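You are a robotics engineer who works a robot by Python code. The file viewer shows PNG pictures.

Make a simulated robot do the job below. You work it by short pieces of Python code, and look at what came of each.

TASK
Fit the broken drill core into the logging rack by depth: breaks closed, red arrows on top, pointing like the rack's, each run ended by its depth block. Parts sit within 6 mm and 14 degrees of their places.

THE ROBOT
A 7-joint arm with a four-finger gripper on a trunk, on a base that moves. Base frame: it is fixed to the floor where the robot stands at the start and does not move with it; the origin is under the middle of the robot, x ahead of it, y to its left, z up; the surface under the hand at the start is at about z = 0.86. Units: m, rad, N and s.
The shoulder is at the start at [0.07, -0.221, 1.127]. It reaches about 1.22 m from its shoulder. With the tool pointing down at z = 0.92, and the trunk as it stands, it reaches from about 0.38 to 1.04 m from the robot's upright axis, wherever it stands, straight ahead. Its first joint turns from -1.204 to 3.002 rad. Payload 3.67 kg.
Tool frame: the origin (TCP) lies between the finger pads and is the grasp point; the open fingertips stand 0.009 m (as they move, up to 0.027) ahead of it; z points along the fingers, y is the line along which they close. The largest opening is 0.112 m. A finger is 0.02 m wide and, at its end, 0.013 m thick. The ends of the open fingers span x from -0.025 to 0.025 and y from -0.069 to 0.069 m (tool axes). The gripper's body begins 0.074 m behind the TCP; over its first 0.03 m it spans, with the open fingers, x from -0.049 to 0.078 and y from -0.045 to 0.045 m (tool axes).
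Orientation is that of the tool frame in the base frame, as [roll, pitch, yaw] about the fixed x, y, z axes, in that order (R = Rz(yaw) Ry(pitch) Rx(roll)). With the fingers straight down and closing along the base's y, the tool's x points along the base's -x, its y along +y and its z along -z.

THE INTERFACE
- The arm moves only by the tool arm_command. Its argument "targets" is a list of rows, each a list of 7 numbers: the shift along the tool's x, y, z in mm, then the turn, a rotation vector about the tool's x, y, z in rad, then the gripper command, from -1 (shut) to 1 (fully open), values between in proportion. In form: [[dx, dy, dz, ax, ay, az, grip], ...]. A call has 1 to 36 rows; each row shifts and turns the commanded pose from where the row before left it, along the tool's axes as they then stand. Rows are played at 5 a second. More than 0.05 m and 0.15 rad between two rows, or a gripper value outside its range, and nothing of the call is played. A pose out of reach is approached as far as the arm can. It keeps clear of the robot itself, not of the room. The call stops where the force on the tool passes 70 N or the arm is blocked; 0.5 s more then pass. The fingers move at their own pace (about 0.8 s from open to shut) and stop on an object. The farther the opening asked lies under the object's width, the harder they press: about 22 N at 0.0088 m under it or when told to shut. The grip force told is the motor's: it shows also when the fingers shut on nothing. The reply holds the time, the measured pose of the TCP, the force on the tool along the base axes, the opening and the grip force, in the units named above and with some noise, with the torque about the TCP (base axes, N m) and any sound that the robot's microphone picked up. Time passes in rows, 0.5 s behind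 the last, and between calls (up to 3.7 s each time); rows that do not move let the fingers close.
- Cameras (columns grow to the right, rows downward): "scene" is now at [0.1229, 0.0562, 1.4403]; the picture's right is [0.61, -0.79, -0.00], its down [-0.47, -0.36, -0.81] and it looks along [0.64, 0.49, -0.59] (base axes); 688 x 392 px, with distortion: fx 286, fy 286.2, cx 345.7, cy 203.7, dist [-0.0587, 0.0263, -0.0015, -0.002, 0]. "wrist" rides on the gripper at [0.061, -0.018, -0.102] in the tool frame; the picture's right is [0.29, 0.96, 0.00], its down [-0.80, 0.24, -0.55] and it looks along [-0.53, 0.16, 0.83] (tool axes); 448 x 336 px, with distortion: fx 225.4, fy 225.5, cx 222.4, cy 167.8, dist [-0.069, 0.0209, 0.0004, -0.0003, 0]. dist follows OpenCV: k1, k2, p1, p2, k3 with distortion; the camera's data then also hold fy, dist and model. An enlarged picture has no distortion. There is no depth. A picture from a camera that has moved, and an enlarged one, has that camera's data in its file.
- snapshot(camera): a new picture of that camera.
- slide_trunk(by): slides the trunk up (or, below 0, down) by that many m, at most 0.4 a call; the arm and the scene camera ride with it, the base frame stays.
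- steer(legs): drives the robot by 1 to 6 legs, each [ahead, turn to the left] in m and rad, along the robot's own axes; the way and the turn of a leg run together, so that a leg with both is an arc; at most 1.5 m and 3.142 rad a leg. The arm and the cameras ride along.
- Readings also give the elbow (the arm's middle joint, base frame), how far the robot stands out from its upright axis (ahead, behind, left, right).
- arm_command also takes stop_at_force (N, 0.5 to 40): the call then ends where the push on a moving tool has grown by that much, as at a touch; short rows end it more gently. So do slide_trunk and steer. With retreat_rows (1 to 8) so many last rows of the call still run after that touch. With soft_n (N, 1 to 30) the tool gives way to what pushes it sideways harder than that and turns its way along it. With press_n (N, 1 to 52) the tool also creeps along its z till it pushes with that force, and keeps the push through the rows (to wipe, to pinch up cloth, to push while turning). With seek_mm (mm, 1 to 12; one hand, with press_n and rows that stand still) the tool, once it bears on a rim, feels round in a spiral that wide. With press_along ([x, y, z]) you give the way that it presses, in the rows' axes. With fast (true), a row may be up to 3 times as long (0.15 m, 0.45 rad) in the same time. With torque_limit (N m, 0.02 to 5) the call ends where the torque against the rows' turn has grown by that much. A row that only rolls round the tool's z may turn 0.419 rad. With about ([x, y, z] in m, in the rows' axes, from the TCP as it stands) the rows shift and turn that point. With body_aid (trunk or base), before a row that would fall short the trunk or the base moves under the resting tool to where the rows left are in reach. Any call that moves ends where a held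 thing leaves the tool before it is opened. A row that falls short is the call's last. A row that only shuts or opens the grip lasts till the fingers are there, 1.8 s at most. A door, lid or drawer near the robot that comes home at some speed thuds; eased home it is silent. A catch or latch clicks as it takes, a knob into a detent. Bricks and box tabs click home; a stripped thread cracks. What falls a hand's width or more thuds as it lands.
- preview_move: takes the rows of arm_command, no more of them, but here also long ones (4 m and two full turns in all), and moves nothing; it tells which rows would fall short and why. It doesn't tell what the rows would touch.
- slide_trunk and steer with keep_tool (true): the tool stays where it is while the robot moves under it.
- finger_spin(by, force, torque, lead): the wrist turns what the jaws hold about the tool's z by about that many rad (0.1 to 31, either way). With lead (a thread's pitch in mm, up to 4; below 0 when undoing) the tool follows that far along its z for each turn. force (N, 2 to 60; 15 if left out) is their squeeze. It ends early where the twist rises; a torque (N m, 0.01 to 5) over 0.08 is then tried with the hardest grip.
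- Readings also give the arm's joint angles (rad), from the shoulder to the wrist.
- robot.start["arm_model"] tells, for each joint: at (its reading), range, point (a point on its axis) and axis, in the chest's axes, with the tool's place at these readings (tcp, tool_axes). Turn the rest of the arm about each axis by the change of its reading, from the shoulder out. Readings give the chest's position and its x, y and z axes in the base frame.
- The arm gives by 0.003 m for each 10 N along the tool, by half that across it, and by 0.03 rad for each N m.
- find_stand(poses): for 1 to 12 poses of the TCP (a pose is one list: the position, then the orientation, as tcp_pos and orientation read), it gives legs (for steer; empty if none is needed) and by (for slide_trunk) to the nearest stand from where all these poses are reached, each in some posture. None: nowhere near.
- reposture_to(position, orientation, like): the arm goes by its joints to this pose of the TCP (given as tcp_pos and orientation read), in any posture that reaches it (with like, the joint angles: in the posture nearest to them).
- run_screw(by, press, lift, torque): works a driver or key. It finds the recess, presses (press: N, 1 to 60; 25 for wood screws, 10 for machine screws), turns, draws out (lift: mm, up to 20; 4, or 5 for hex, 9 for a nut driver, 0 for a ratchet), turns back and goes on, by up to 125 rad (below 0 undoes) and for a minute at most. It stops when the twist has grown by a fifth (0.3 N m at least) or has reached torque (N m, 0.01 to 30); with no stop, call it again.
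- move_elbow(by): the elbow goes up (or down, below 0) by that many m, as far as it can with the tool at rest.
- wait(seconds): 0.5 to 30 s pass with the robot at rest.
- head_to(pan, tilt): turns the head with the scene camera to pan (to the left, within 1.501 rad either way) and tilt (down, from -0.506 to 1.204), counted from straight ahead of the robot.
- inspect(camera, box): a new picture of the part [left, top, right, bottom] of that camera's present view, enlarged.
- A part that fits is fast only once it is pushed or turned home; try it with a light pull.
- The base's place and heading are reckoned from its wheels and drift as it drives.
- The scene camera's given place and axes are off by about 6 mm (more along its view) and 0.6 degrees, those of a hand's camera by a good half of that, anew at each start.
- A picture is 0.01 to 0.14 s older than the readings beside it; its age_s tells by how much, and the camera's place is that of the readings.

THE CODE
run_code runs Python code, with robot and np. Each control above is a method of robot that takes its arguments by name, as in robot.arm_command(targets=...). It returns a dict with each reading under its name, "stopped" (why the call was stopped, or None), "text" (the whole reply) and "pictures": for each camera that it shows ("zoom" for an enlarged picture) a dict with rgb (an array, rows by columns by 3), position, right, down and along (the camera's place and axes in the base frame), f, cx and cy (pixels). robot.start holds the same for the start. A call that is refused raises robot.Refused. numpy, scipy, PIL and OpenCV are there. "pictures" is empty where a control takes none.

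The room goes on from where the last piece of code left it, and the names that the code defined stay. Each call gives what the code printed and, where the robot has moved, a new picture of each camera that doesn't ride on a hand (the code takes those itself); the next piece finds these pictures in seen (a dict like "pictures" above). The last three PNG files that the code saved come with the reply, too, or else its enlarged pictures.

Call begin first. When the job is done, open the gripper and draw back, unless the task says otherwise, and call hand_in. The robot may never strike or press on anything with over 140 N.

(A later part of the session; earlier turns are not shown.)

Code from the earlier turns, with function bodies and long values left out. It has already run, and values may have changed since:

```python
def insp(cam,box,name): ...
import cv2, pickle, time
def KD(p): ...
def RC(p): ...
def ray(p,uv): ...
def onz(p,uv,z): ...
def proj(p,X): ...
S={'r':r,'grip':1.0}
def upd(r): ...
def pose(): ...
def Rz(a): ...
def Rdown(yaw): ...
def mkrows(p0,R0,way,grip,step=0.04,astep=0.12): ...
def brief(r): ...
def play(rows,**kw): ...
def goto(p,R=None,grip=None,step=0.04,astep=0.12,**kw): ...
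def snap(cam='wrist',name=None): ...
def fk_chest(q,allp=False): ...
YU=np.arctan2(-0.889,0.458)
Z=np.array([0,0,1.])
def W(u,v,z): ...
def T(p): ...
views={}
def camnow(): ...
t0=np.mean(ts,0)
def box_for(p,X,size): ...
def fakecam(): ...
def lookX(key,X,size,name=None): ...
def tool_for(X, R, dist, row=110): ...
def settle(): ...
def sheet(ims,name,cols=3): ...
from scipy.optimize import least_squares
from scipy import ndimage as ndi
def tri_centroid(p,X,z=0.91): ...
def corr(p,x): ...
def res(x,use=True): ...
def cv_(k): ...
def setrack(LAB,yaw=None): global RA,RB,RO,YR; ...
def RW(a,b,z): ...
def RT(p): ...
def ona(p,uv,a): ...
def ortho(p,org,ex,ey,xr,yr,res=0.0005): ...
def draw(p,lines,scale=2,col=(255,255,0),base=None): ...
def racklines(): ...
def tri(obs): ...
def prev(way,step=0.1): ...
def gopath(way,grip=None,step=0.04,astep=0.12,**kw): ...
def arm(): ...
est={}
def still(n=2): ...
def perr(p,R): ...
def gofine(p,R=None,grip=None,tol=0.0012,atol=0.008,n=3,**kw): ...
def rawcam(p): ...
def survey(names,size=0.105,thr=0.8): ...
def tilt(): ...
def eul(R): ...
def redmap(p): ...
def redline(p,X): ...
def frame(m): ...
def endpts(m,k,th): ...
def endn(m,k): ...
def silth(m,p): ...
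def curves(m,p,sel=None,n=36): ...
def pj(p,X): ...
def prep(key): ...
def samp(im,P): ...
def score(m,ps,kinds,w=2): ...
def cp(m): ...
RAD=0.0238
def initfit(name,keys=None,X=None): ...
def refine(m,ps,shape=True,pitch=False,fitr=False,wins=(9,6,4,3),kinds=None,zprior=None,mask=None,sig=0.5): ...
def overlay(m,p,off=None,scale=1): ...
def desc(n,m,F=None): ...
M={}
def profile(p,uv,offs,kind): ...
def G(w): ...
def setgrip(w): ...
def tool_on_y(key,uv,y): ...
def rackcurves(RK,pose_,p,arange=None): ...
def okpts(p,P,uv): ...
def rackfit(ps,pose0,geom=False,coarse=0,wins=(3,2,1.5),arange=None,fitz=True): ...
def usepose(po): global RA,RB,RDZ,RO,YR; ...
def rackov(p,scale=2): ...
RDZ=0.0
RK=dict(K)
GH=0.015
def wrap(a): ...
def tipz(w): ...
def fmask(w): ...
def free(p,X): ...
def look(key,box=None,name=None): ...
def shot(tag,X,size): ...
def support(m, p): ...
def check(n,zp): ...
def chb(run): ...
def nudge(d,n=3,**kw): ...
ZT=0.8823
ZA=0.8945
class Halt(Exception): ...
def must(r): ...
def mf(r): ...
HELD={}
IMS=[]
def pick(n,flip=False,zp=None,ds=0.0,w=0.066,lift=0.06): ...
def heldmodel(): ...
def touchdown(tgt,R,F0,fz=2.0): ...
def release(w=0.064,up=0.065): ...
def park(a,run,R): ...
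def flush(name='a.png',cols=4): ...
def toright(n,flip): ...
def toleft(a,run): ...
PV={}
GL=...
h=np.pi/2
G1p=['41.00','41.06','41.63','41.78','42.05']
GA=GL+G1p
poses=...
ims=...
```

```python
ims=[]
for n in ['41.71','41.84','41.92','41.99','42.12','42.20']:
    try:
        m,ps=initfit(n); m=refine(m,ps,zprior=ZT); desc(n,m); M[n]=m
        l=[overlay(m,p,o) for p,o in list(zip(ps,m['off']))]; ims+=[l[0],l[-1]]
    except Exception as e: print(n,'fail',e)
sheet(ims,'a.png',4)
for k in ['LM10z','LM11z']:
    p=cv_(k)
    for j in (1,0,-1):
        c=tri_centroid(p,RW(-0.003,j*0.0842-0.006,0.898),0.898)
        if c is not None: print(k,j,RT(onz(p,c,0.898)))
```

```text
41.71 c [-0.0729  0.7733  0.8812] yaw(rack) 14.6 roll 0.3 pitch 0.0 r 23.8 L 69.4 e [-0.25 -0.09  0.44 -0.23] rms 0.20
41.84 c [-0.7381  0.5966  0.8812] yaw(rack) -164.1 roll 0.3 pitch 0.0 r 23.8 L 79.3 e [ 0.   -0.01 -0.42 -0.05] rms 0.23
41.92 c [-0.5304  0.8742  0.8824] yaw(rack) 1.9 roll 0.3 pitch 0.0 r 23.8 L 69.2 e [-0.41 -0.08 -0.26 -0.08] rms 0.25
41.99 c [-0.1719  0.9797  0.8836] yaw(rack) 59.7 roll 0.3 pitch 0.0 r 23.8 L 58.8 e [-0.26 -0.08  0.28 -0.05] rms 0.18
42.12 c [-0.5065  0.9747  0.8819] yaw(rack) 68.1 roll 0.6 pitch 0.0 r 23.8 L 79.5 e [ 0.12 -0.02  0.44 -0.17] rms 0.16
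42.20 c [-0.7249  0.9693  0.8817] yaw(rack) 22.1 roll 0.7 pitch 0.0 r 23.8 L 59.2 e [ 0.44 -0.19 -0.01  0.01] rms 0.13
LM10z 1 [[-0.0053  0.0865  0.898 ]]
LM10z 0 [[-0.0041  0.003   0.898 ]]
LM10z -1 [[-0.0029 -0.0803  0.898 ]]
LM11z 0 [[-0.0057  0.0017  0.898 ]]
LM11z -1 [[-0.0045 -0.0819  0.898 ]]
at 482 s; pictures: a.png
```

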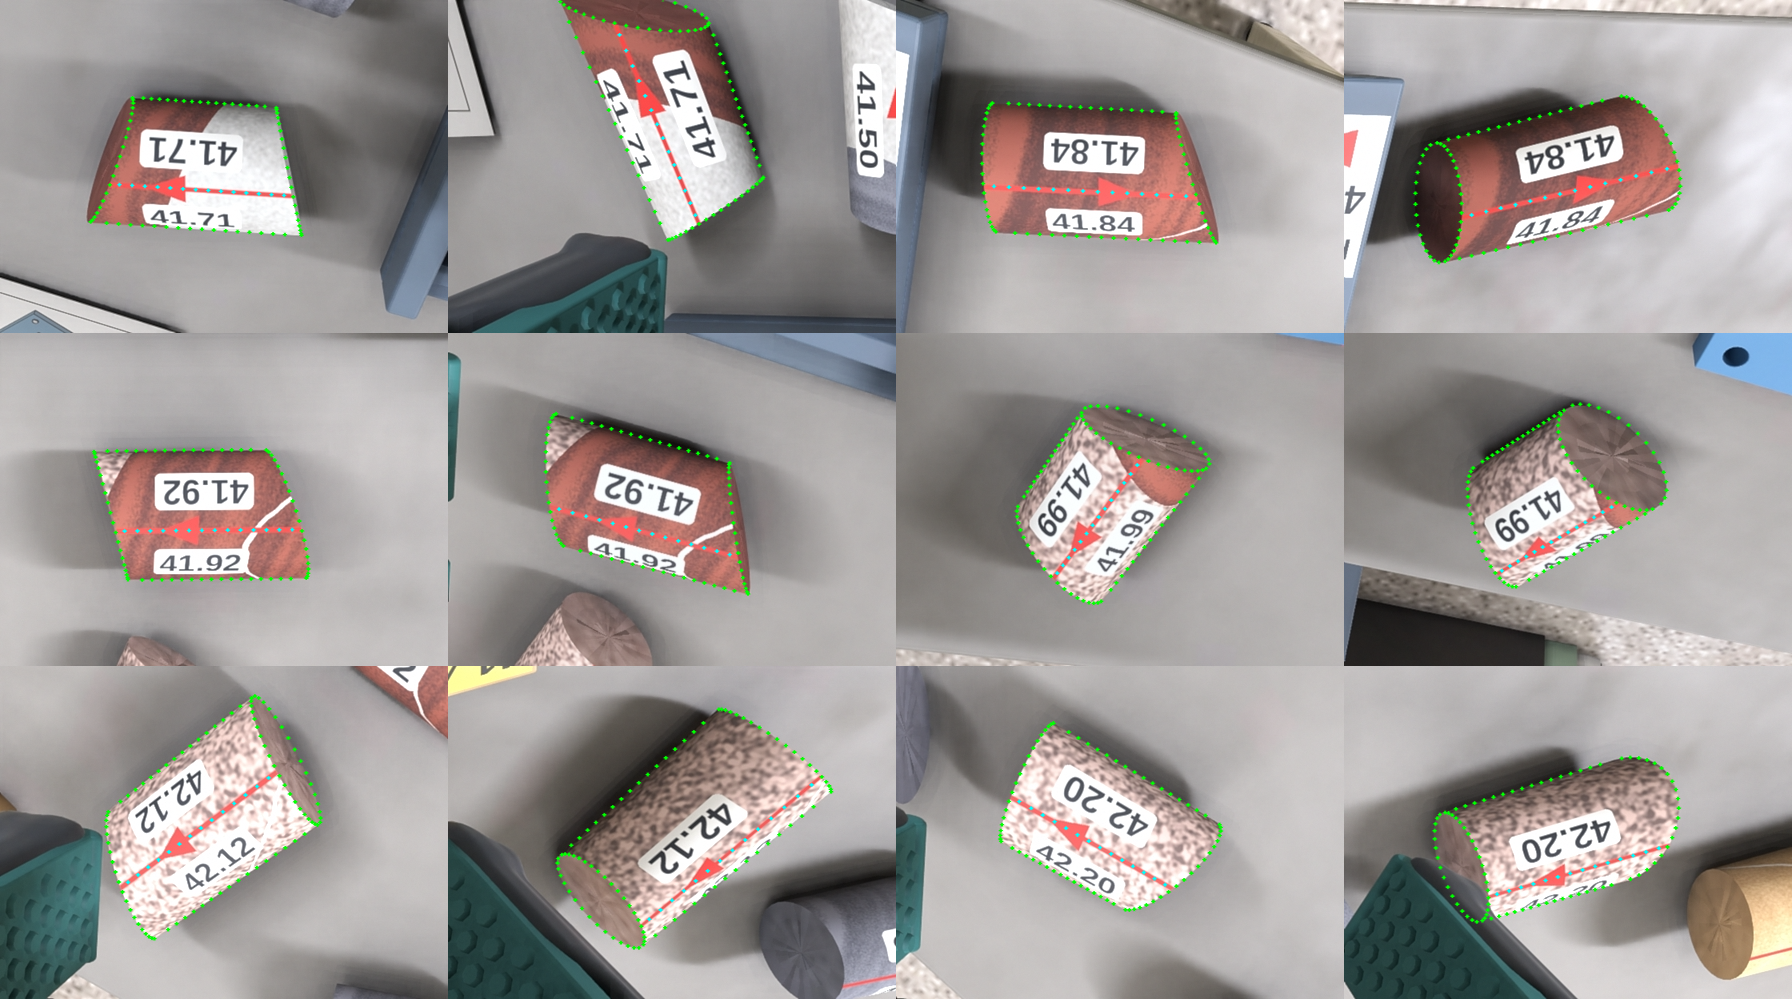

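```python
oldpose=(RO.copy(),YR,RDZ); loc={n:(RT(M[n]['c']),M[n]['yaw']-YR) for n in G1p}
ps=[prep(k) for k in ['LM6z','LM7z','LM8z','LM9z','LM10z','LM11z','LM7','LM8','LM9','LM10','LM11','LM6']]
K,po=rackfit(ps,(RW(-0.0055,0.004,0),YR+0.014,0.0),wins=(3,2,1.5),arange=(0.06,0.29)); usepose(po); print(po)
sheet([rackov(cv_(k),1) for k in ['LM7z','LM8z','LM9z','LM10z','LM11z','LM6z']],'b.png',3)
for n in G1p:
    m=cp(M[n]); m['c']=RW(*loc[n][0]); m['yaw']=loc[n][1]+YR; ps=[prep(k) for k in PV[n]]
    m=refine(m,ps,shape=False,wins=(7,4,3)); desc(n,m,RT); print('   was',loc[n][0]); M[n]=m; est[n]=m['c']
sheet([views[k]['rgb'] for n in ['b41.42','b41.84','b42.26'] for k in PV[n][:4]],'a.png',4)
```

```text
rack rms 0.54 n 4708 dx [ 0.04 -0.37 -0.58  0.06] off 1.26
(array([0.3004, 0.8805, 0.    ]), np.float64(-1.106179743728671), np.float64(5.9001485751691244e-05))
41.00 c [0.3364 0.0988 0.894 ] yaw(rack) -179.7 roll 0.5 pitch 0.0 r 23.7 L 59.2 e [ 0.   -0.    0.29 -0.19] rms 0.19
   was [0.3357 0.1007 0.8942]
41.06 c [0.4195 0.0977 0.8946] yaw(rack) 0.2 roll -1.1 pitch 0.0 r 23.7 L 59.5 e [ 0.28 -0.22  0.12 -0.17] rms 0.20
   was [0.4197 0.0998 0.8948]
41.63 c [0.4101 0.0145 0.8936] yaw(rack) -179.9 roll 0.2 pitch 0.0 r 23.8 L 79.3 e [-0.42 -0.02 -0.26 -0.06] rms 0.25
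   was [0.4104 0.0157 0.8944]
41.78 c [ 0.3363 -0.0681  0.8945] yaw(rack) 180.0 roll -0.4 pitch 0.0 r 23.8 L 59.0 e [ 0.43 -0.25 -0.    0.01] rms 0.33
   was [ 0.3355 -0.0678  0.8937]
42.05 c [ 0.4183 -0.0688  0.8961] yaw(rack) -179.9 roll 0.3 pitch 0.4 r 23.8 L 69.3 e [ 0.27 -0.1   0.11  0.01] rms 0.35
   was [ 0.4173 -0.0689  0.895 ]
at 482 s; pictures: b.png, a.png
```

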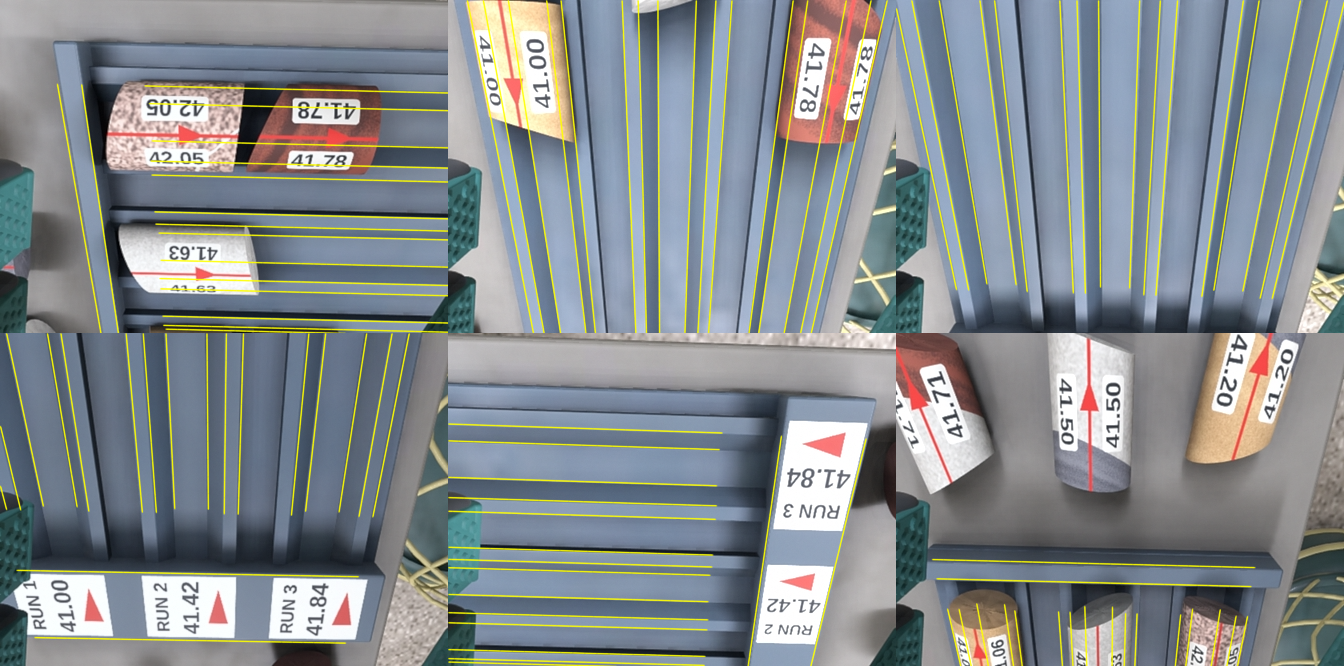

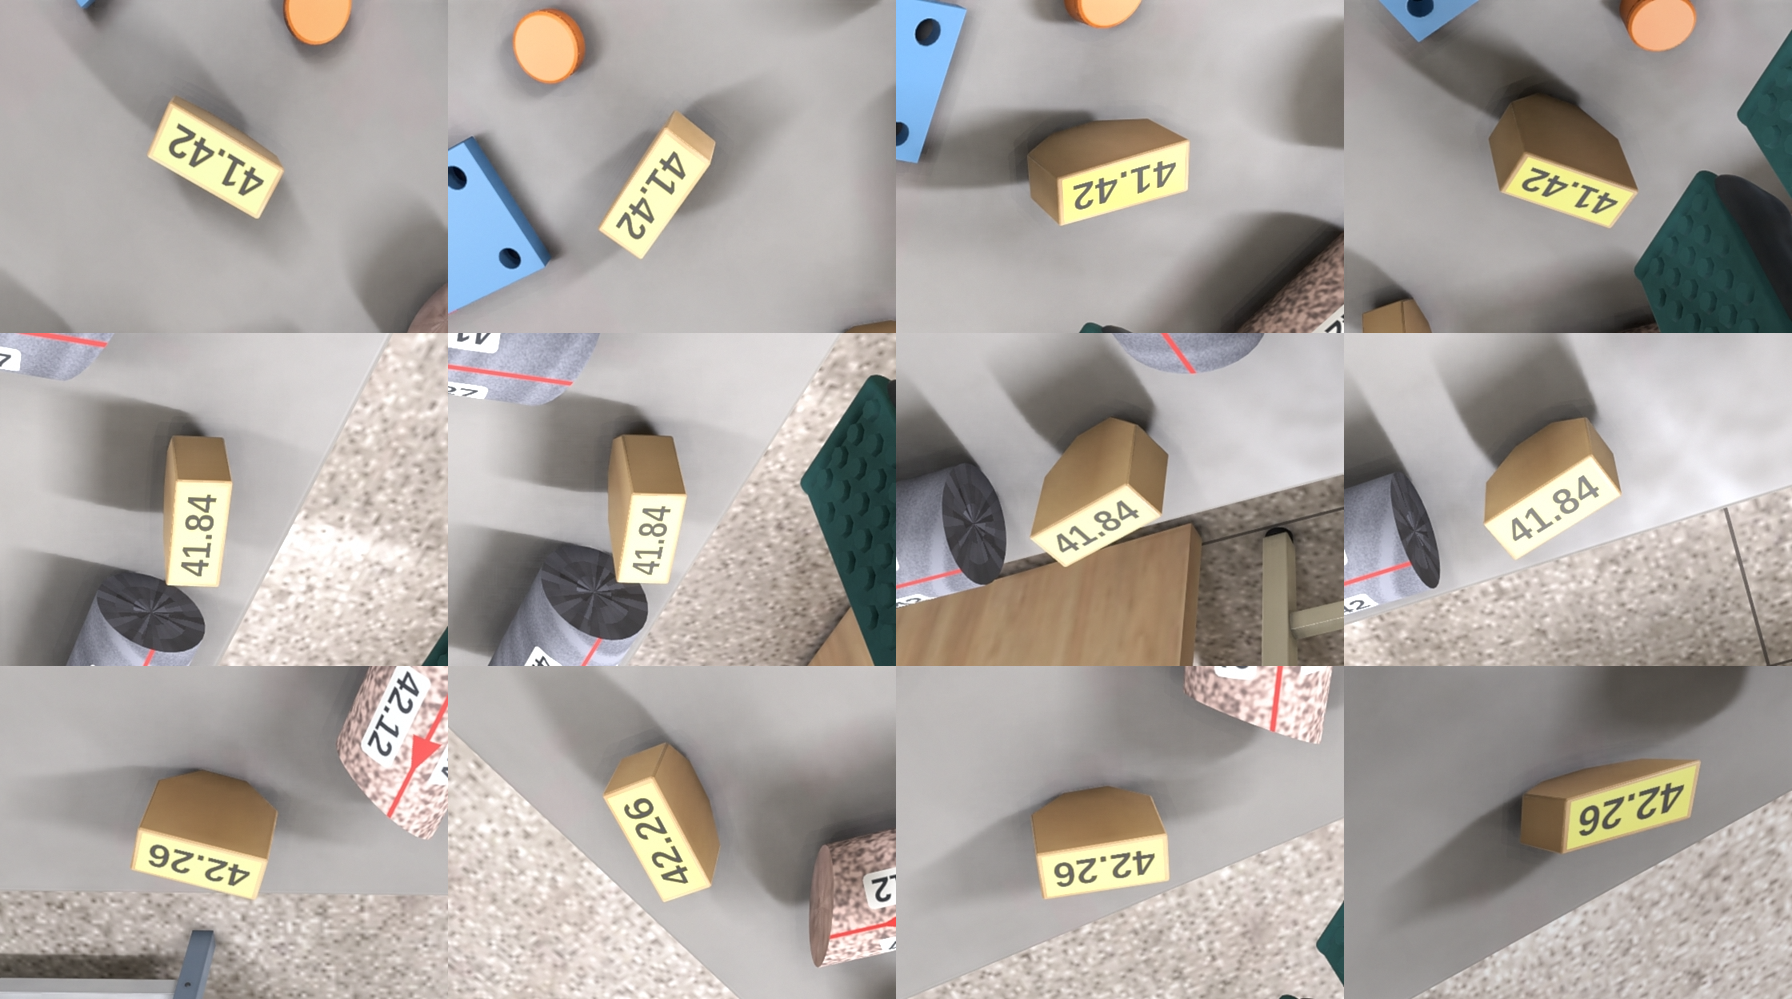

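```python
src6='''
def topmask(p,X):
    im=p['rgb'].astype(int); m=(im[...,0]>175)&(im[...,1]>0.88*im[...,0])&(im[...,1]-im[...,2]>25)
    m=ndi.binary_fill_holes(ndi.binary_closing(m,iterations=3)); lab,n=ndi.label(m); c0=proj(p,X)[0]; best=None
    for k in range(1,n+1):
        mk=lab==k
        if mk.sum()<800: continue
        ys,xs=np.nonzero(mk); d=np.hypot(xs.mean()-c0[0],ys.mean()-c0[1])
        if best is None or d<best[0]: best=(d,np.c_[xs,ys])
    return best[1]
def bcurves(b):
    ex=Rz(b['yaw'])[:,0]; ey=Rz(b['yaw'])[:,1]; t=np.linspace(-0.85,0.85,14)[:,None]; c=b['c']
    return [c+s*ex*b['T']/2+t*ey*b['W']/2 for s in (-1,1)]+[c+s*ey*b['W']/2+t[2:-2]/0.7*0.8*ex*b['T']/2 for s in (-1,1)]
def brefine(b,ps,size=False,wins=(5,3,2),zprior=None,sig=0.5):
    b=dict(b); off=np.zeros((len(ps),2))
    for w in wins:
        TT=[]
        for i,p in enumerate(ps):
            px=p['f']/np.linalg.norm(b['c']-p['position'])/1000; tl=[]
            for P in bcurves(b):
                uv=pj(p,P)+off[i]*px; ww=w*max(1,px/3); offs=np.arange(-ww,ww+0.1,0.33); g,nn=profile(p,uv,offs,'s')
                j=(ndi.uniform_filter1d(g,3,axis=0)*np.exp(-0.5*(offs/(ww*1.5))**2)).argmax(1); ok=okpts(p,P,uv)&(j>0)&(j<len(offs)-1)
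                tl.append((uv+nn*offs[j][:,None],nn,np.clip((g[np.arange(len(j)),j]-1.5)/6,0,1)*ok))
            TT.append((px,tl))
        b0=dict(b)
        def un(x):
            q=dict(b0); q['c']=b0['c']+x[:3]/1000; q['yaw']=b0['yaw']+x[3]/20
            if size: q['W']=b0['W']+x[4]/1000; q['T']=b0['T']+x[5]/1000
            return q
        def f(x):
            q=un(x); return np.concatenate([(((pj(p,P)-tg)/TT[i][0]+x[6+2*i:8+2*i])*nn).sum(1)*wt for i,p in enumerate(ps) for P,(tg,nn,wt) in zip(bcurves(q),TT[i][1])])
        def g(x):
            e=f(x); e=np.sign(e)*np.sqrt(2*0.09*(np.sqrt(1+e*e/0.09)-1))
            return np.r_[e,x[6:]*0.6/sig,x[:6]*0.02,[(b0['c'][2]-zprior)*1000+x[2]] if zprior else []]
        s=least_squares(g,np.r_[np.zeros(6),off.ravel()],max_nfev=12); b=un(s.x); off=s.x[6:].reshape(-1,2); e=f(s.x)
    b['rms']=np.sqrt((e**2).sum()/max(1,(e!=0).sum())); b['off']=off; b['sup']=np.mean(np.concatenate([t[2] for _,tl in TT for t in tl])>0.3)
    return b
def binit(ps,X,z=None):
    pts=[topmask(p,X) for p in ps]
    c=tri([(p,q.mean(0)) for p,q in zip(ps,pts)]) if z is None else onz(ps[0],pts[0].mean(0),z)[0]
    i=int(np.argmax([-ray(p,q.mean(0))[0][2] for p,q in zip(ps,pts)]))
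    P=onz(ps[i],pts[i],c[2])[:,:2]; (cx,cy),(w,h),an=cv2.minAreaRect((P*1000).astype(np.float32)); an=np.radians(an)
    if w>h: w,h=h,w; an+=np.pi/2
    return dict(c=c,yaw=an,W=h/1000,T=w/1000)
def bov(b,p,off=None):
    im=p['rgb'].copy(); px=p['f']/np.linalg.norm(b['c']-p['position'])/1000
    for P in bcurves(b):
        for q in pj(p,P)+(0 if off is None else off*px): cv2.circle(im,(int(q[0]*16),int(q[1]*16)),20,(0,160,255),-1,cv2.LINE_AA,4)
    c=pj(p,np.array([b['c'],b['c']+Rz(b['yaw'])[:,0]*0.025])); cv2.arrowedLine(im,tuple(c[0].astype(int).tolist()),tuple(c[1].astype(int).tolist()),(255,0,255),1)
    return im
def bdesc(n,b,F=None): print(n,(F or T)(b['c']),'yaw(rack) %.1f W %.1f T %.1f rms %.2f sup %.2f'%(np.degrees(wrap(b['yaw']-YR)),b['W']*1000,b['T']*1000,b['rms'],b['sup']))
'''
open('fit6.py','w').write(src6); exec(src6)
B={}; ims=[]
for n in ['b41.42','b41.84','b42.26']:
    ps=[prep(k) for k in PV[n]]; b=binit(ps,est[n]+Z*0.025); b['W']+=0.001; b['T']+=0.001
    b=brefine(b,ps,size=True); bdesc(n,b); B[n]=b
    ims+=[bov(b,p,o) for p,o in list(zip(ps,b['off']))[:4]]
sheet(ims,'a.png',4)
b=B['b41.42']; p=prep(PV['b41.42'][3]); ex=Rz(b['yaw'])[:,0]; ey=Rz(b['yaw'])[:,1]
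sg=np.sign((p['position']-b['c'])@ex); o=b['c']+sg*ex*b['T']/2
v=ray(p,[(181,152),(293,189),(276,139),(237,108),(194,94),(167,107)]); P=p['position']+v*(((o-p['position'])@ex)/(v@ex))[:,None]
print(np.c_[(P-o)@ey,P[:,2]])
```

```text
b41.42 [-0.3792  0.9124  0.904 ] yaw(rack) 114.4 W 46.3 T 19.5 rms 0.08 sup 1.00
b41.84 [-0.8914  0.7803  0.9034] yaw(rack) -163.9 W 46.8 T 19.4 rms 0.15 sup 0.79
b42.26 [-0.4238  1.0296  0.9041] yaw(rack) 72.7 W 46.4 T 19.6 rms 0.11 sup 0.91
[[-0.023   0.9042]
 [ 0.0228  0.9036]
 [ 0.0241  0.873 ]
 [ 0.01    0.8597]
 [-0.0094  0.8607]
 [-0.0241  0.8773]]
at 482 s; pictures: a.png
```

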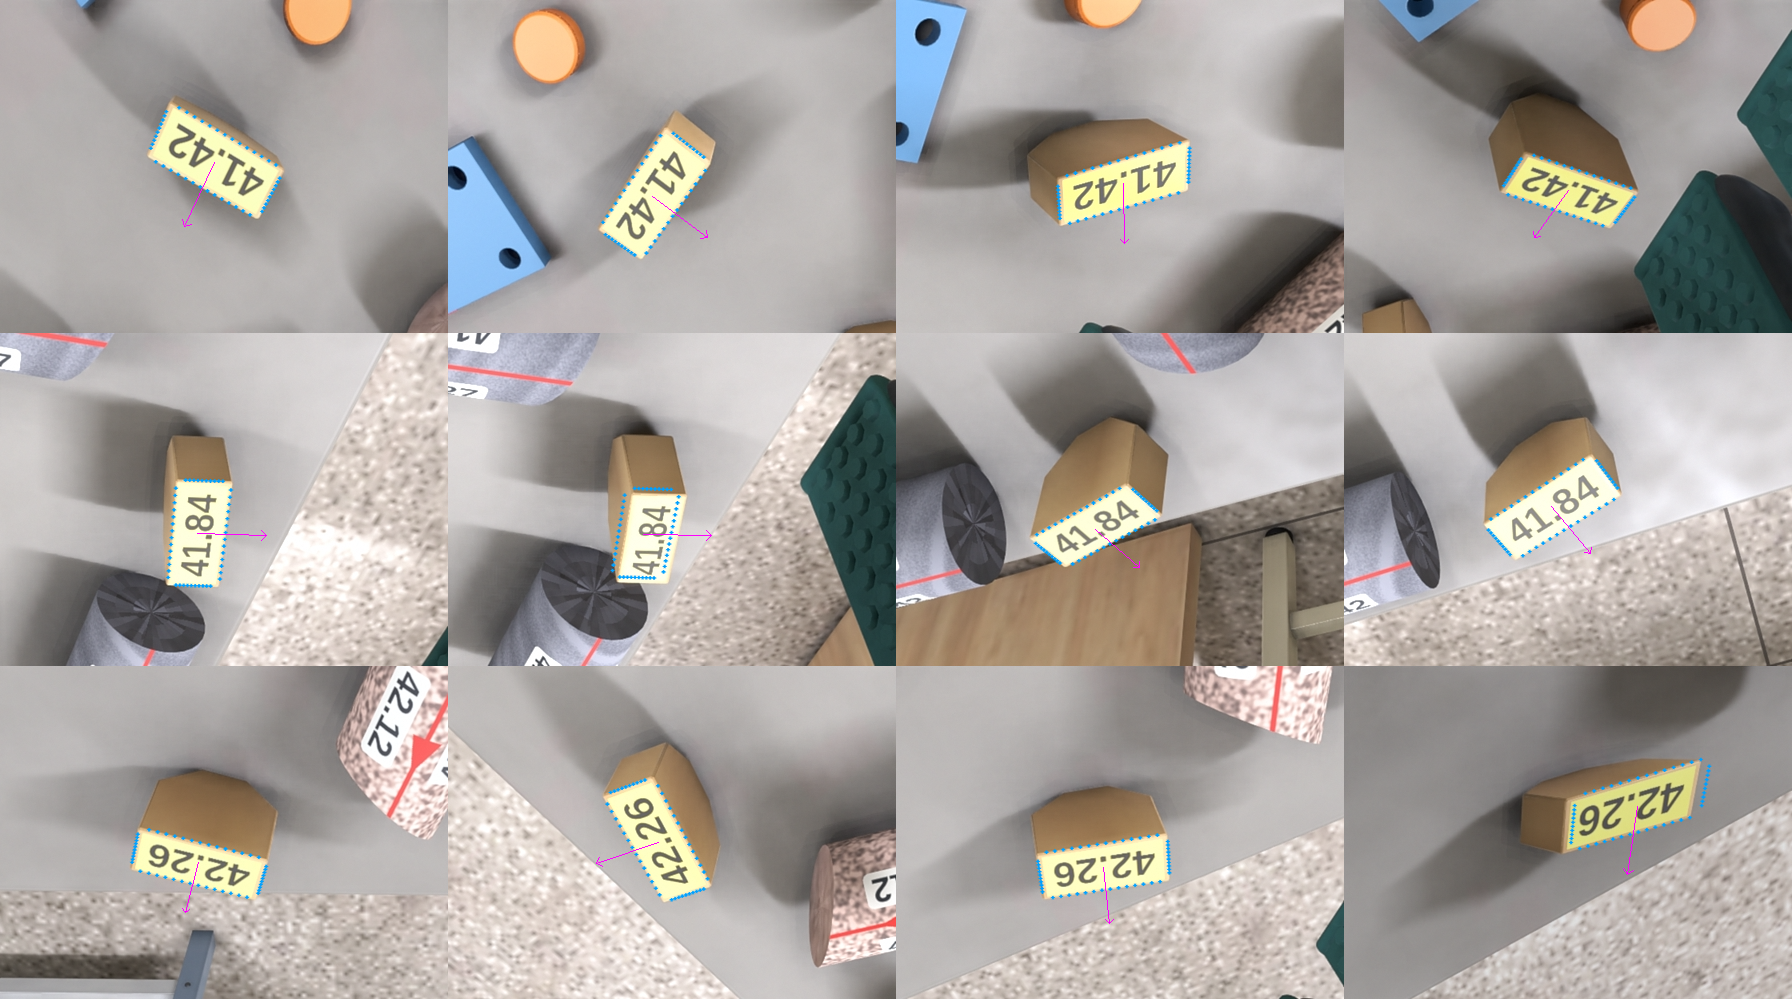

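```python
RUNS={1:['41.00','41.06','41.12','41.20','41.27','41.35'],2:['41.42','41.50','41.57','41.63','41.71','41.78'],3:['41.84','41.92','41.99','42.05','42.12','42.20']}
RK['pitch']=0.0836; RK['bc']=0.0155
def gripds(n):
    m=M[n]; A,Bz=m['e'][0]; smax=-m['L']/2+abs(A)*RAD+abs(Bz)*0.010
    return max(0.0,smax+0.0015+0.025) if n not in ('41.00','41.42','41.84') else 0.002
def nyaw(y): return (y-YR+0.7)%(2*np.pi)-0.7+YR
def curyaw():
    x=-pose()[1][:,0]; return nyaw(np.arctan2(x[1],x[0]))
def legs(P1,y1,zc=1.0,via=()):
    tp,Rt=pose(); y0=curyaw(); y1=nyaw(y1)
    pts=[tp*[1,1,0]+Z*max(zc,0)]+[np.array(v) for v in via]+[np.array(P1)*[1,1,0]+Z*zc]
    way=[(pts[0],Rdown(y0))]; d=np.r_[0,np.cumsum([np.linalg.norm(b-a)+1e-4 for a,b in zip(pts[:-1],pts[1:])])]
    for i in range(1,len(pts)):
        for f in (0.5,1.0):
            s=d[i-1]+f*(d[i]-d[i-1]); way.append((pts[i-1]+f*(pts[i]-pts[i-1]),Rdown(y0+(y1-y0)*s/d[-1])))
    return way
def reach(P1,y1,zc=1.0,via=()):
    return prev(legs(P1,y1,zc,via)+[(np.array(P1),Rdown(y1))],0.15)
for run,L in RUNS.items():
    a=RK['a0']
    for n in L:
        m=M[n]; a+=m['L']
        print(n,'ds %.1f'%(gripds(n)*1000),'| pick flip:',reach(m['c']+Z*GH,m['yaw']+np.pi)[:70],'| place:',reach(RW(a-m['L']/2,chb(run),ZA+GH),YR+np.pi)[:70])
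```

```text
41.00 ds 2.0 | pick flip: every row is in reach | place: every row is in reach
41.06 ds 5.6 | pick flip: every row is in reach | place: every row is in reach
41.12 ds 0.0 | pick flip: every row is in reach | place: every row is in reach
41.20 ds 3.9 | pick flip: every row is in reach | place: every row is in reach
41.27 ds 0.0 | pick flip: every row is in reach | place: every row is in reach
41.35 ds 0.0 | pick flip: every row is in reach | place: every row is in reach
41.42 ds 2.0 | pick flip: every row is in reach | place: every row is in reach
41.50 ds 0.0 | pick flip: every row is in reach | place: every row is in reach
41.57 ds 4.7 | pick flip: every row is in reach | place: every row is in reach
41.63 ds 0.0 | pick flip: every row is in reach | place: every row is in reach
41.71 ds 0.0 | pick flip: every row is in reach | place: every row is in reach
41.78 ds 9.8 | pick flip: every row is in reach | place: every row is in reach
41.84 ds 2.0 | pick flip: every row is in reach | place: every row is in reach
41.92 ds 2.5 | pick flip: every row is in reach | place: every row is in reach
41.99 ds 3.9 | pick flip: every row is in reach | place: every row is in reach
42.05 ds 0.0 | pick flip: every row is in reach | place: every row is in reach
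42.12 ds 0.0 | pick flip: every row is in reach | place: every row is in reach
42.20 ds 9.3 | pick flip: every row is in reach | place: every row is in reach
at 482 s; pictures: scene
```

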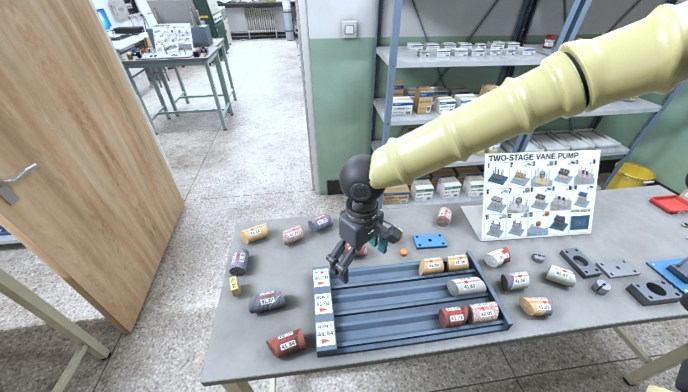

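```python
RP=Rdown(YR+np.pi)
def travel(P1,y1,zc=1.0,via=(),grip=None):
    way=legs(P1,y1,zc,via); t=prev(way+[(np.array(P1),Rdown(y1))],0.15)
    if 'every row is in reach' not in t: raise Halt(t)
    must(gopath(way,grip=grip,step=0.035,astep=0.13)); e=T(S['r']['elbow'])
    print('elbow',e,'q7',S['r']['joint angles'][6],'tilt',S['r']['chest axes'][2][:2])
def fetch(n,zp=ZT,flip=True,w=0.064,via=()):
    m=M[n]; travel(m['c']*[1,1,0]+Z*(zp+GH),m['yaw']+(np.pi if flip else 0),grip=G(w),via=via)
    pick(n,flip,zp,gripds(n),w)
try:
    n='41.00'; fetch(n,ZA,w=0.062)
    cc=RW(RK['a0']+M[n]['L']/2+0.005,chb(1),ZA); tgt=cc-RP@(HELD['c']*[1,0,1])
    travel(tgt,YR+np.pi)
    must(gofine(tgt+Z*0.04,RP)); r=still(3); F0=mf(r); brief(r); print(F0)
    h=heldmodel(); k=shot(n,h['c'],0.12); p=prep(k); IMS.append(overlay(h,p)); look('pl'); IMS.append(rackov(cv_('pl'),1))
finally: flush()
```

```text
elbow [-0.1093  0.4802  1.5516] q7 2.281 tilt [0.0003, -0.0004]
check 41.00 d(mm) [-0.4 -0.2  1. ] dyaw -0.1 droll -0.4 support [0.93 1.  ]
picked 41.00 w 0.0473 F [ 0.25 -0.15 -2.82] in hand [-0.7 -0.6 15. ]
elbow [-0.2067  0.6028  1.4678] q7 -0.319 tilt [0.0007, -0.0004]
t 507.6 p [0.4167, 0.8682, 0.9489] o [-3.142, -0.005, -1.111] F [-0.2, 0.2, -2.5] w 0.0473 gf 21.5 stop None
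[ 0.1   0.05 -2.51]
at 508 s; pictures: scene, a.png
```

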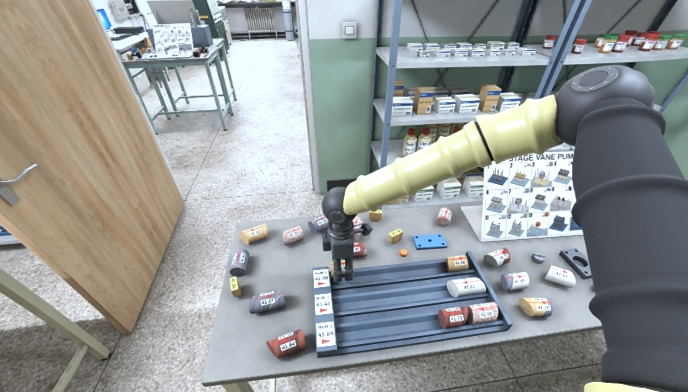

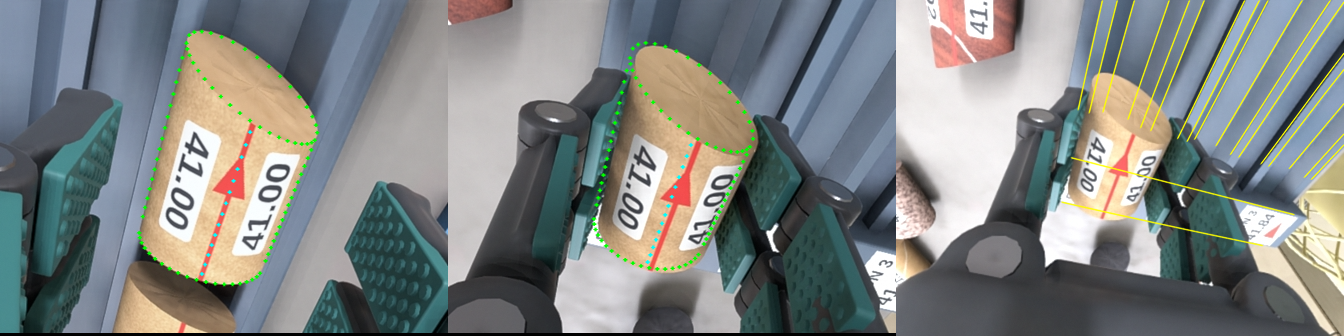

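```python
def inhand():
    n=HELD['n']; h=heldmodel(); p=prep(shot(n,h['c'],0.10))
    q=refine(h,[p],shape=False,pitch=False,wins=(8,5,3),sig=0.01,zprior=h['c'][2],mask=lambda p,P,kind:(np.ones(len(P),bool) if kind in('r','e0','e1') else np.zeros(len(P),bool) if kind[0]=='b' else np.ones(len(P),bool)))
    tp,Rt=pose(); c=Rt.T@(q['c']-tp); print('in hand',(c*1000).round(1),'was',(HELD['c']*1000).round(1),'dyaw %.1f roll %.1f rms %.2f'%(np.degrees(q['yaw']-h['yaw']),np.degrees(q['roll']),q['rms']))
    return q,p,c
def rf(F): return np.array([F@RA,F@RB,F[2]])
def seat(tgt,R,F0,verbose=True):
    must(gofine(tgt+Z*0.012,R,step=0.012,tol=0.001,stop_at_force=8))
    r=goto(tgt+Z*0.002,R,step=0.002,stop_at_force=4); r=still(3); lat=0
    for i in range(14):
        d=rf(mf(r)-F0)
        if verbose: print('  ',RT(pose()[0]),d.round(1))
        if pose()[0][2]>tgt[2]+0.005 and d[2]>2: raise Halt('touch too high')
        if abs(d[1])>1.1 and abs(lat)<0.003:
            s=np.sign(d[1])*0.0005; lat+=s; r=nudge(RB*s)
        elif d[2]>2.0: break
        else: r=nudge(-Z*0.0007)
    else: raise Halt('no seat felt')
    print('seated',RT(pose()[0]),'dF',d.round(1),'lat %.1f'%(lat*1000))
    return d
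q,p,c=inhand(); IMS.append(overlay(q,p))
try:
    d=seat(tgt,RP,F0)
    r=nudge(Z*0.0007); print(RT(pose()[0]),rf(mf(r)-F0).round(1))
    for i in range(10):
        r=nudge(-RA*0.001); d=rf(mf(r)-F0); print(RT(pose()[0]),d.round(1))
        if d[0]>3.0: break
    look('pl'); IMS.append(rackov(cv_('pl'),1))
finally: flush()
```

```text
in hand [-1.5  1.5 14.4] was [-0.7 -0.6 15. ] dyaw 0.1 roll -0.5 rms 0.09
   [0.0621 0.0997 0.9106] [ 0.  -0.2  0. ]
   [0.0619 0.1001 0.9109] [ 0.1  0.1 -0.1]
   [0.064  0.0996 0.9103] [-0.1  0.8  1. ]
   [0.064  0.0996 0.9103] [-0.1  0.7  0.7]
   [0.0633 0.0994 0.9094] [-0.8 -0.   2.7]
seated [0.0633 0.0994 0.9094] dF [-0.8 -0.   2.7] lat 0.0
[0.0636 0.0992 0.9095] [0.7 0.9 0.8]
[0.0629 0.0994 0.9093] [0.9 0.3 2.2]
[0.0615 0.0988 0.91  ] [0.6 1.8 0.6]
[0.0606 0.1    0.909 ] [1.2 2.5 2.9]
[0.0601 0.1    0.909 ] [1.5 2.8 3.1]
[0.0587 0.1001 0.9099] [1.5 2.4 1.1]
[0.0586 0.1003 0.9098] [5.  0.  3.6]
at 524 s; pictures: scene, a.png
```

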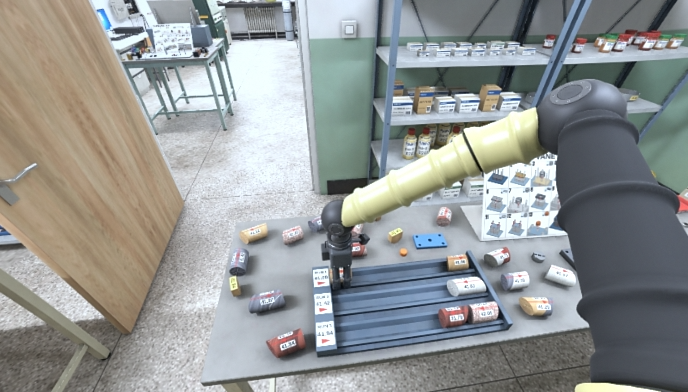

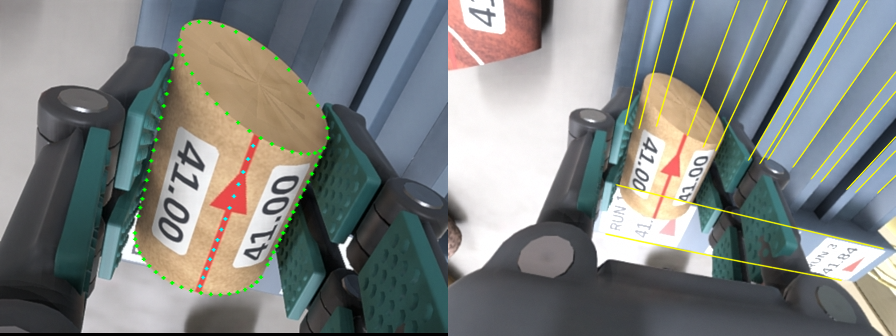

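```python
def after(n,run):
    h=heldmodel(); release(0.060,0.062); h['c'][2]=ZA; h['pitch']=0; h['yaw']=YR; M[n]=h; settle()
    good,q,im=check(n,ZA); IMS.append(im); M[n]=q; desc(n,q,RT); est[n]=q['c']
    a=RT(q['c'])[0]; print('  ends %.1f %.1f'%((a-q['L']/2-RK['a0'])*1000,(a+q['L']/2-RK['a0'])*1000))
HELD['c']=c
r=nudge(RA*0.0012); print(RT(pose()[0]),rf(mf(r)-F0).round(1))
try:
    after('41.00',1)
    n='41.06'; fetch(n,ZA,w=0.062)
finally: flush()
```

```text
[0.0587 0.1004 0.9097] [2.2 0.1 0.9]
check 41.00 d(mm) [-0.4  1.3  0.3] dyaw 0.2 droll 0.2 support [0.99 1.  ]
41.00 c [0.0568 0.1004 0.8948] yaw(rack) 0.2 roll 0.2 pitch 0.0 r 23.7 L 59.2 e [ 0.   -0.    0.29 -0.19] rms 0.15
  ends -0.7 58.5
elbow [0.0092 0.4027 1.4331] q7 -0.906 tilt [0.0003, 0.0002]
check 41.06 d(mm) [ 0.9 -0.  -0.7] dyaw -0.2 droll 0.3 support [1. 1.]
picked 41.06 w 0.0476 F [ 0.14  0.01 -3.11] in hand [-5.8  1.7 15.2]
at 541 s; pictures: scene, a.png
```

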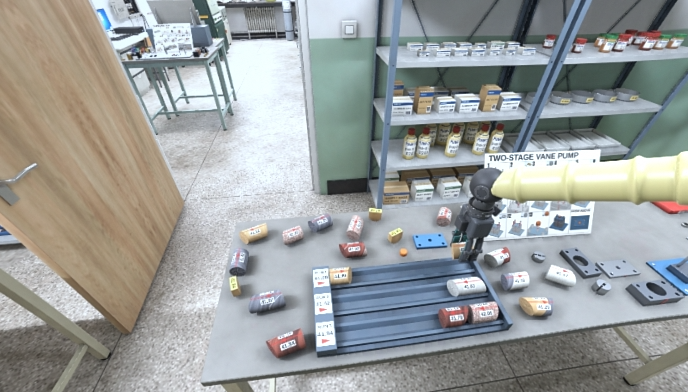

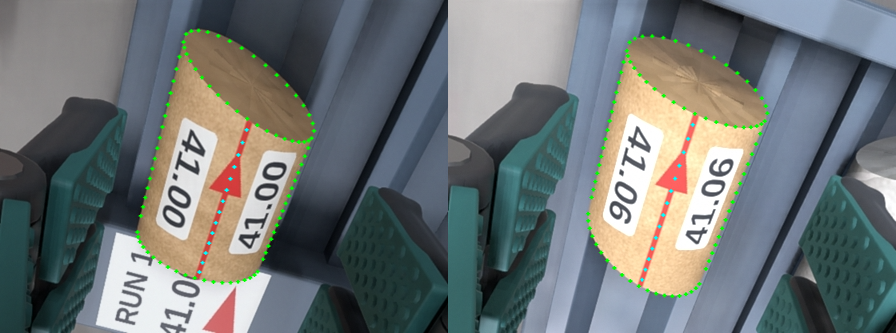

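```python
src7='''
def jointpt(pn):
    m=M[pn]; return endpts(m,1,np.array([0.]))[0]
def jointgap(X,key=None,size=0.045):
    key=key or shot('j',X,size); p=prep(key); res=0.0001
    q=dict(p); im=ortho(q,X,RA,RB,(-0.012,0.014),(-0.008,0.008),res).astype(np.float32)
    rd=im[...,0]-np.maximum(im[...,1],im[...,2]); rd=cv2.blur(rd,(1,7)); pr=rd[35:-35].max(0)
    lv=min(np.median(pr[:40]),np.median(pr[-40:])); bg=np.median(rd[np.r_[0:25,-25:0]]); seg=pr[60:220]
    lo=min(bg,seg.min()); fr=np.clip((lv*0.92-seg)/(lv*0.92-lo),0,1); thr=(lv+max(seg.min(),-20))/2
    gap=((seg<thr).sum() if seg.min()<0.75*lv else 0)*res
    return gap,cv2.resize(im.astype(np.uint8),None,fx=1.72,fy=1.72,interpolation=cv2.INTER_CUBIC)
def pad(im):
    o=np.zeros((336,448,3),np.uint8); o[:min(336,im.shape[0]),:min(448,im.shape[1])]=im[:336,:448]; return o
BOFF={1:0.0008,2:0.0,3:0.0}
def place(n,run,pn,g0=0.0035):
    m=M[n]
    a_up=RK['a0'] if pn is None else RT(M[pn]['c'])[0]+M[pn]['L']/2
    cc=RW(a_up+m['L']/2+g0,chb(run)+BOFF[run],ZA); tgt=cc-RP@(HELD['c']*[1,0,1])
    travel(tgt,YR+np.pi)
    must(gofine(tgt+Z*0.04,RP,n=1)); r=still(4); F0=mf(r)
    if abs(r['width']-0.0472)>0.002 or F0[2]>-1.5: raise Halt('piece not held properly')
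    q,p,c=inhand()
    if np.abs(c-HELD['c']).max()>0.0035 or abs(q['roll'])>0.06: IMS.append(overlay(q,p)); raise Halt('piece moved in hand')
    HELD['c']=np.array([c[0],HELD['c'][1],HELD['c'][2]]); tgt=cc-RP@(HELD['c']*[1,0,1])
    if pn is not None:
        pp=prep(shot(pn,M[pn]['c'],0.11)); su=support(M[pn],pp)
    d=seat(tgt,RP,F0,verbose=False); r=nudge(Z*0.0007); S['F0']=F0
    return tgt
def closeup(pn,maxit=7):
    F0=S['F0']; X=jointpt(pn); gap,im=jointgap(X); IMS.append(pad(im)); print('gap %.1f'%(gap*1000))
    if gap>0.007: raise Halt('gap too large')
    for i in range(maxit):
        if gap<0.00025: break
        r=nudge(-RA*min(max(gap*0.8,0.0005),0.003)); d=rf(mf(r)-F0); gap,im=jointgap(X); print('  ',RT(pose()[0]),d.round(1),'gap %.1f'%(gap*1000))
        if d[0]>4.0: break
    IMS.append(pad(im))
'''
open('fit7.py','w').write(src7); exec(src7)
try:
    place('41.06',1,'41.00'); closeup('41.00')
    IMS.append(views[shot('j',jointpt('41.00'),0.1)]['rgb'])
finally: flush()
```

```text
elbow [-0.1564  0.5715  1.4688] q7 -0.412 tilt [0.0007, -0.0009]
in hand [-4.3  0.3 15. ] was [-5.8  1.7 15.2] dyaw -0.1 roll -0.5 rms 0.11
seated [0.1249 0.0992 0.9094] dF [-0.3 -0.2  2.2] lat 0.0
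gap 3.1
   [0.1218 0.1001 0.9099] [-0.   0.2  0.9] gap 0.7
   [0.1217 0.1    0.9108] [0.7 0.  1.1] gap 0.0
at 561 s; pictures: scene, a.png
```

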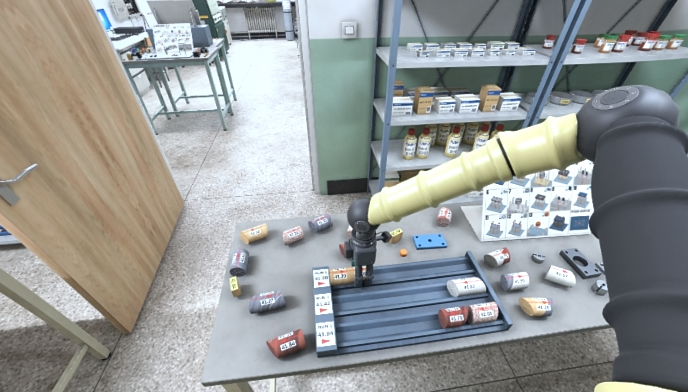

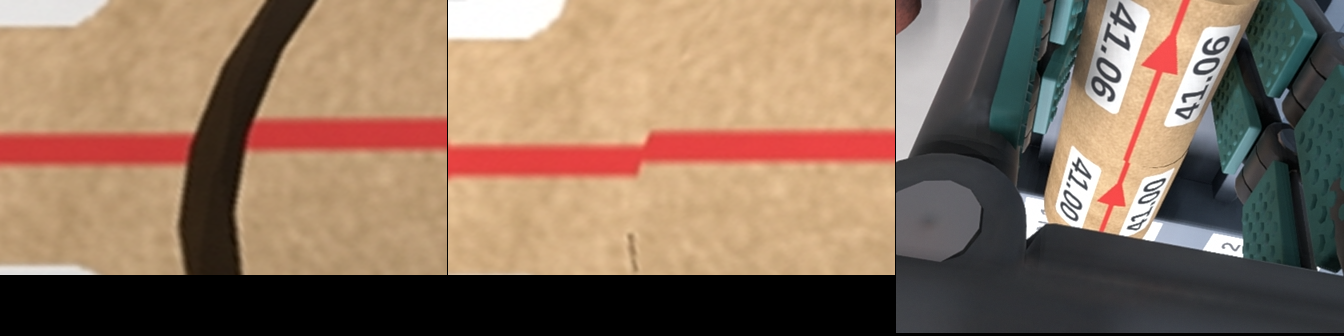

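```python
def topjoint(pn):
    X=jointpt(pn); tp,Rt=pose()
    must(goto(np.r_[(X-RP@t0)[:2],0.985]-RA*0.022,RP)); settle()
    gap,im=jointgap(X); IMS.append(pad(im)); print('gap from above %.1f'%(gap*1000)); return gap
try:
    r=nudge(-Z*0.0007); print(rf(mf(r)-S['F0']).round(1))
    after('41.06',1); topjoint('41.00')
    fetch('41.12')
finally: flush()
```

```text
[ 0.5 -0.2  0.8]
check 41.06 d(mm) [-0.4  1.3 -0.1] dyaw 0.0 droll 0.6 support [0.99 1.  ]
41.06 c [0.117  0.0995 0.8944] yaw(rack) 0.0 roll 0.6 pitch 0.0 r 23.7 L 59.5 e [ 0.28 -0.22  0.12 -0.17] rms 0.13
  ends 59.3 118.8
<string>:9: RuntimeWarning: invalid value encountered in divide
gap from above 0.0
elbow [-0.5609  0.6605  1.3993] q7 1.983 tilt [0.0001, -0.0003]
check 41.12 d(mm) [-2.5  0.7 -1.1] dyaw -0.1 droll 0.4 support [0.97 1.  ]
Traceback (most recent call last):
  File "code62", line 8, in <module>
    fetch('41.12')
    ~~~~~^^^^^^^^^
  File "code58", line 9, in fetch
    pick(n,flip,zp,gripds(n),w)
    ~~~~^^^^^^^^^^^^^^^^^^^^^^^
Halt: piece not as expected
at 573 s; pictures: scene, a.png
```

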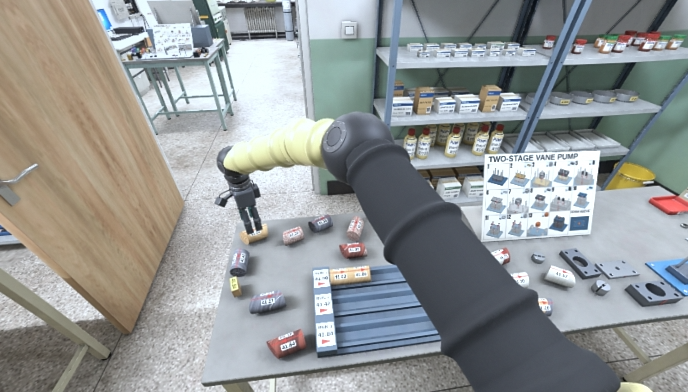

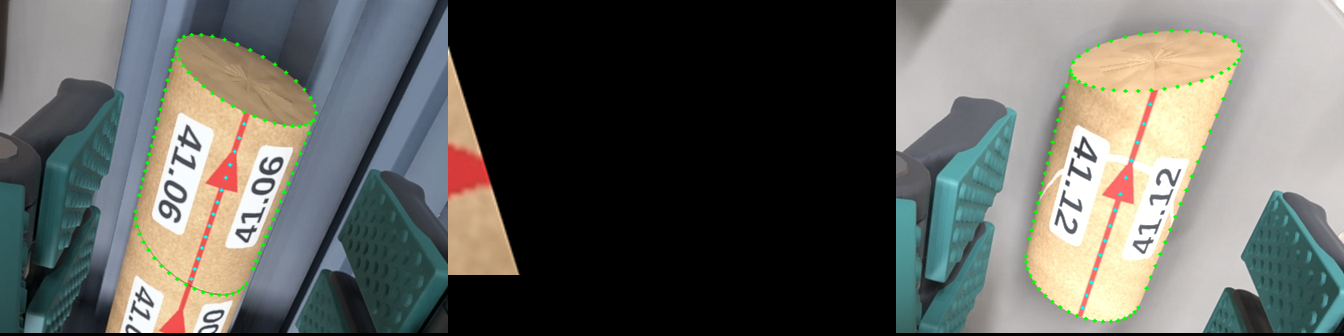

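```python
def check(n,zp):
    m=M[n]; key=shot(n,m['c'],0.115); p=prep(key)
    q=refine(m,[p],shape=False,wins=(8,5,3),zprior=zp,sig=0.01); d=frame(m).T@(q['c']-m['c'])*1000; su=support(q,p)
    print('check',n,'d(mm)',d.round(1),'dyaw %.1f droll %.1f'%(np.degrees(q['yaw']-m['yaw']),np.degrees(q['roll']-m['roll'])),'support',np.round(su,2))
    good=np.abs(d).max()<4 and su[0]>0.75 and su[1]>0.8 and abs(q['roll'])<0.06
    return good,q,overlay(q,p)
def topjoint(pn):
    X=jointpt(pn)
    must(goto(np.r_[(X-RP@t0)[:2],0.975]+RA*0.018,RP)); settle()
    gap,im=jointgap(X); IMS.append(pad(im)); print('gap from above %.1f'%(gap*1000)); return gap
def lay(n,run,pn):
    place(n,run,pn); closeup(pn); r=nudge(-Z*0.0007); after(n,run); topjoint(pn)
try:
    pick('41.12',True,ZT,gripds('41.12'),0.064)
    lay('41.12',1,'41.06'); topjoint('41.00')
finally: flush(cols=3)
```

```text
check 41.12 d(mm) [-1.5  0.4 -0.7] dyaw -0.2 droll 0.2 support [0.96 1.  ]
picked 41.12 w 0.0473 F [ 0.15  0.22 -3.97] in hand [ 0.9  0.6 15.3]
elbow [-0.1097  0.5341  1.4592] q7 -0.496 tilt [0.0008, -0.0007]
in hand [-0.3  1.7 15.9] was [ 0.9  0.6 15.3] dyaw 0.2 roll -0.0 rms 0.10
seated [0.1898 0.1004 0.9101] dF [-1.6  0.1  4.6] lat 0.0
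gap 3.5
   [0.1872 0.0999 0.9106] [ 0.2 -0.2  2. ] gap 0.8
   [0.1867 0.0998 0.9094] [-0.  -0.3  1.2] gap 0.7
   [0.1865 0.0999 0.9094] [ 1.1 -1.2  1.4] gap 0.0
check 41.12 d(mm) [ 0.2  1.4 -0.5] dyaw -0.1 droll 0.4 support [0.9 1. ]
41.12 c [0.1864 0.1007 0.894 ] yaw(rack) -0.1 roll 0.4 pitch 0.0 r 23.8 L 79.8 e [ 0.13 -0.16 -0.42 -0.17] rms 0.08
  ends 118.6 198.4
gap from above 0.0
gap from above 0.0
at 615 s; pictures: scene, a.png
```

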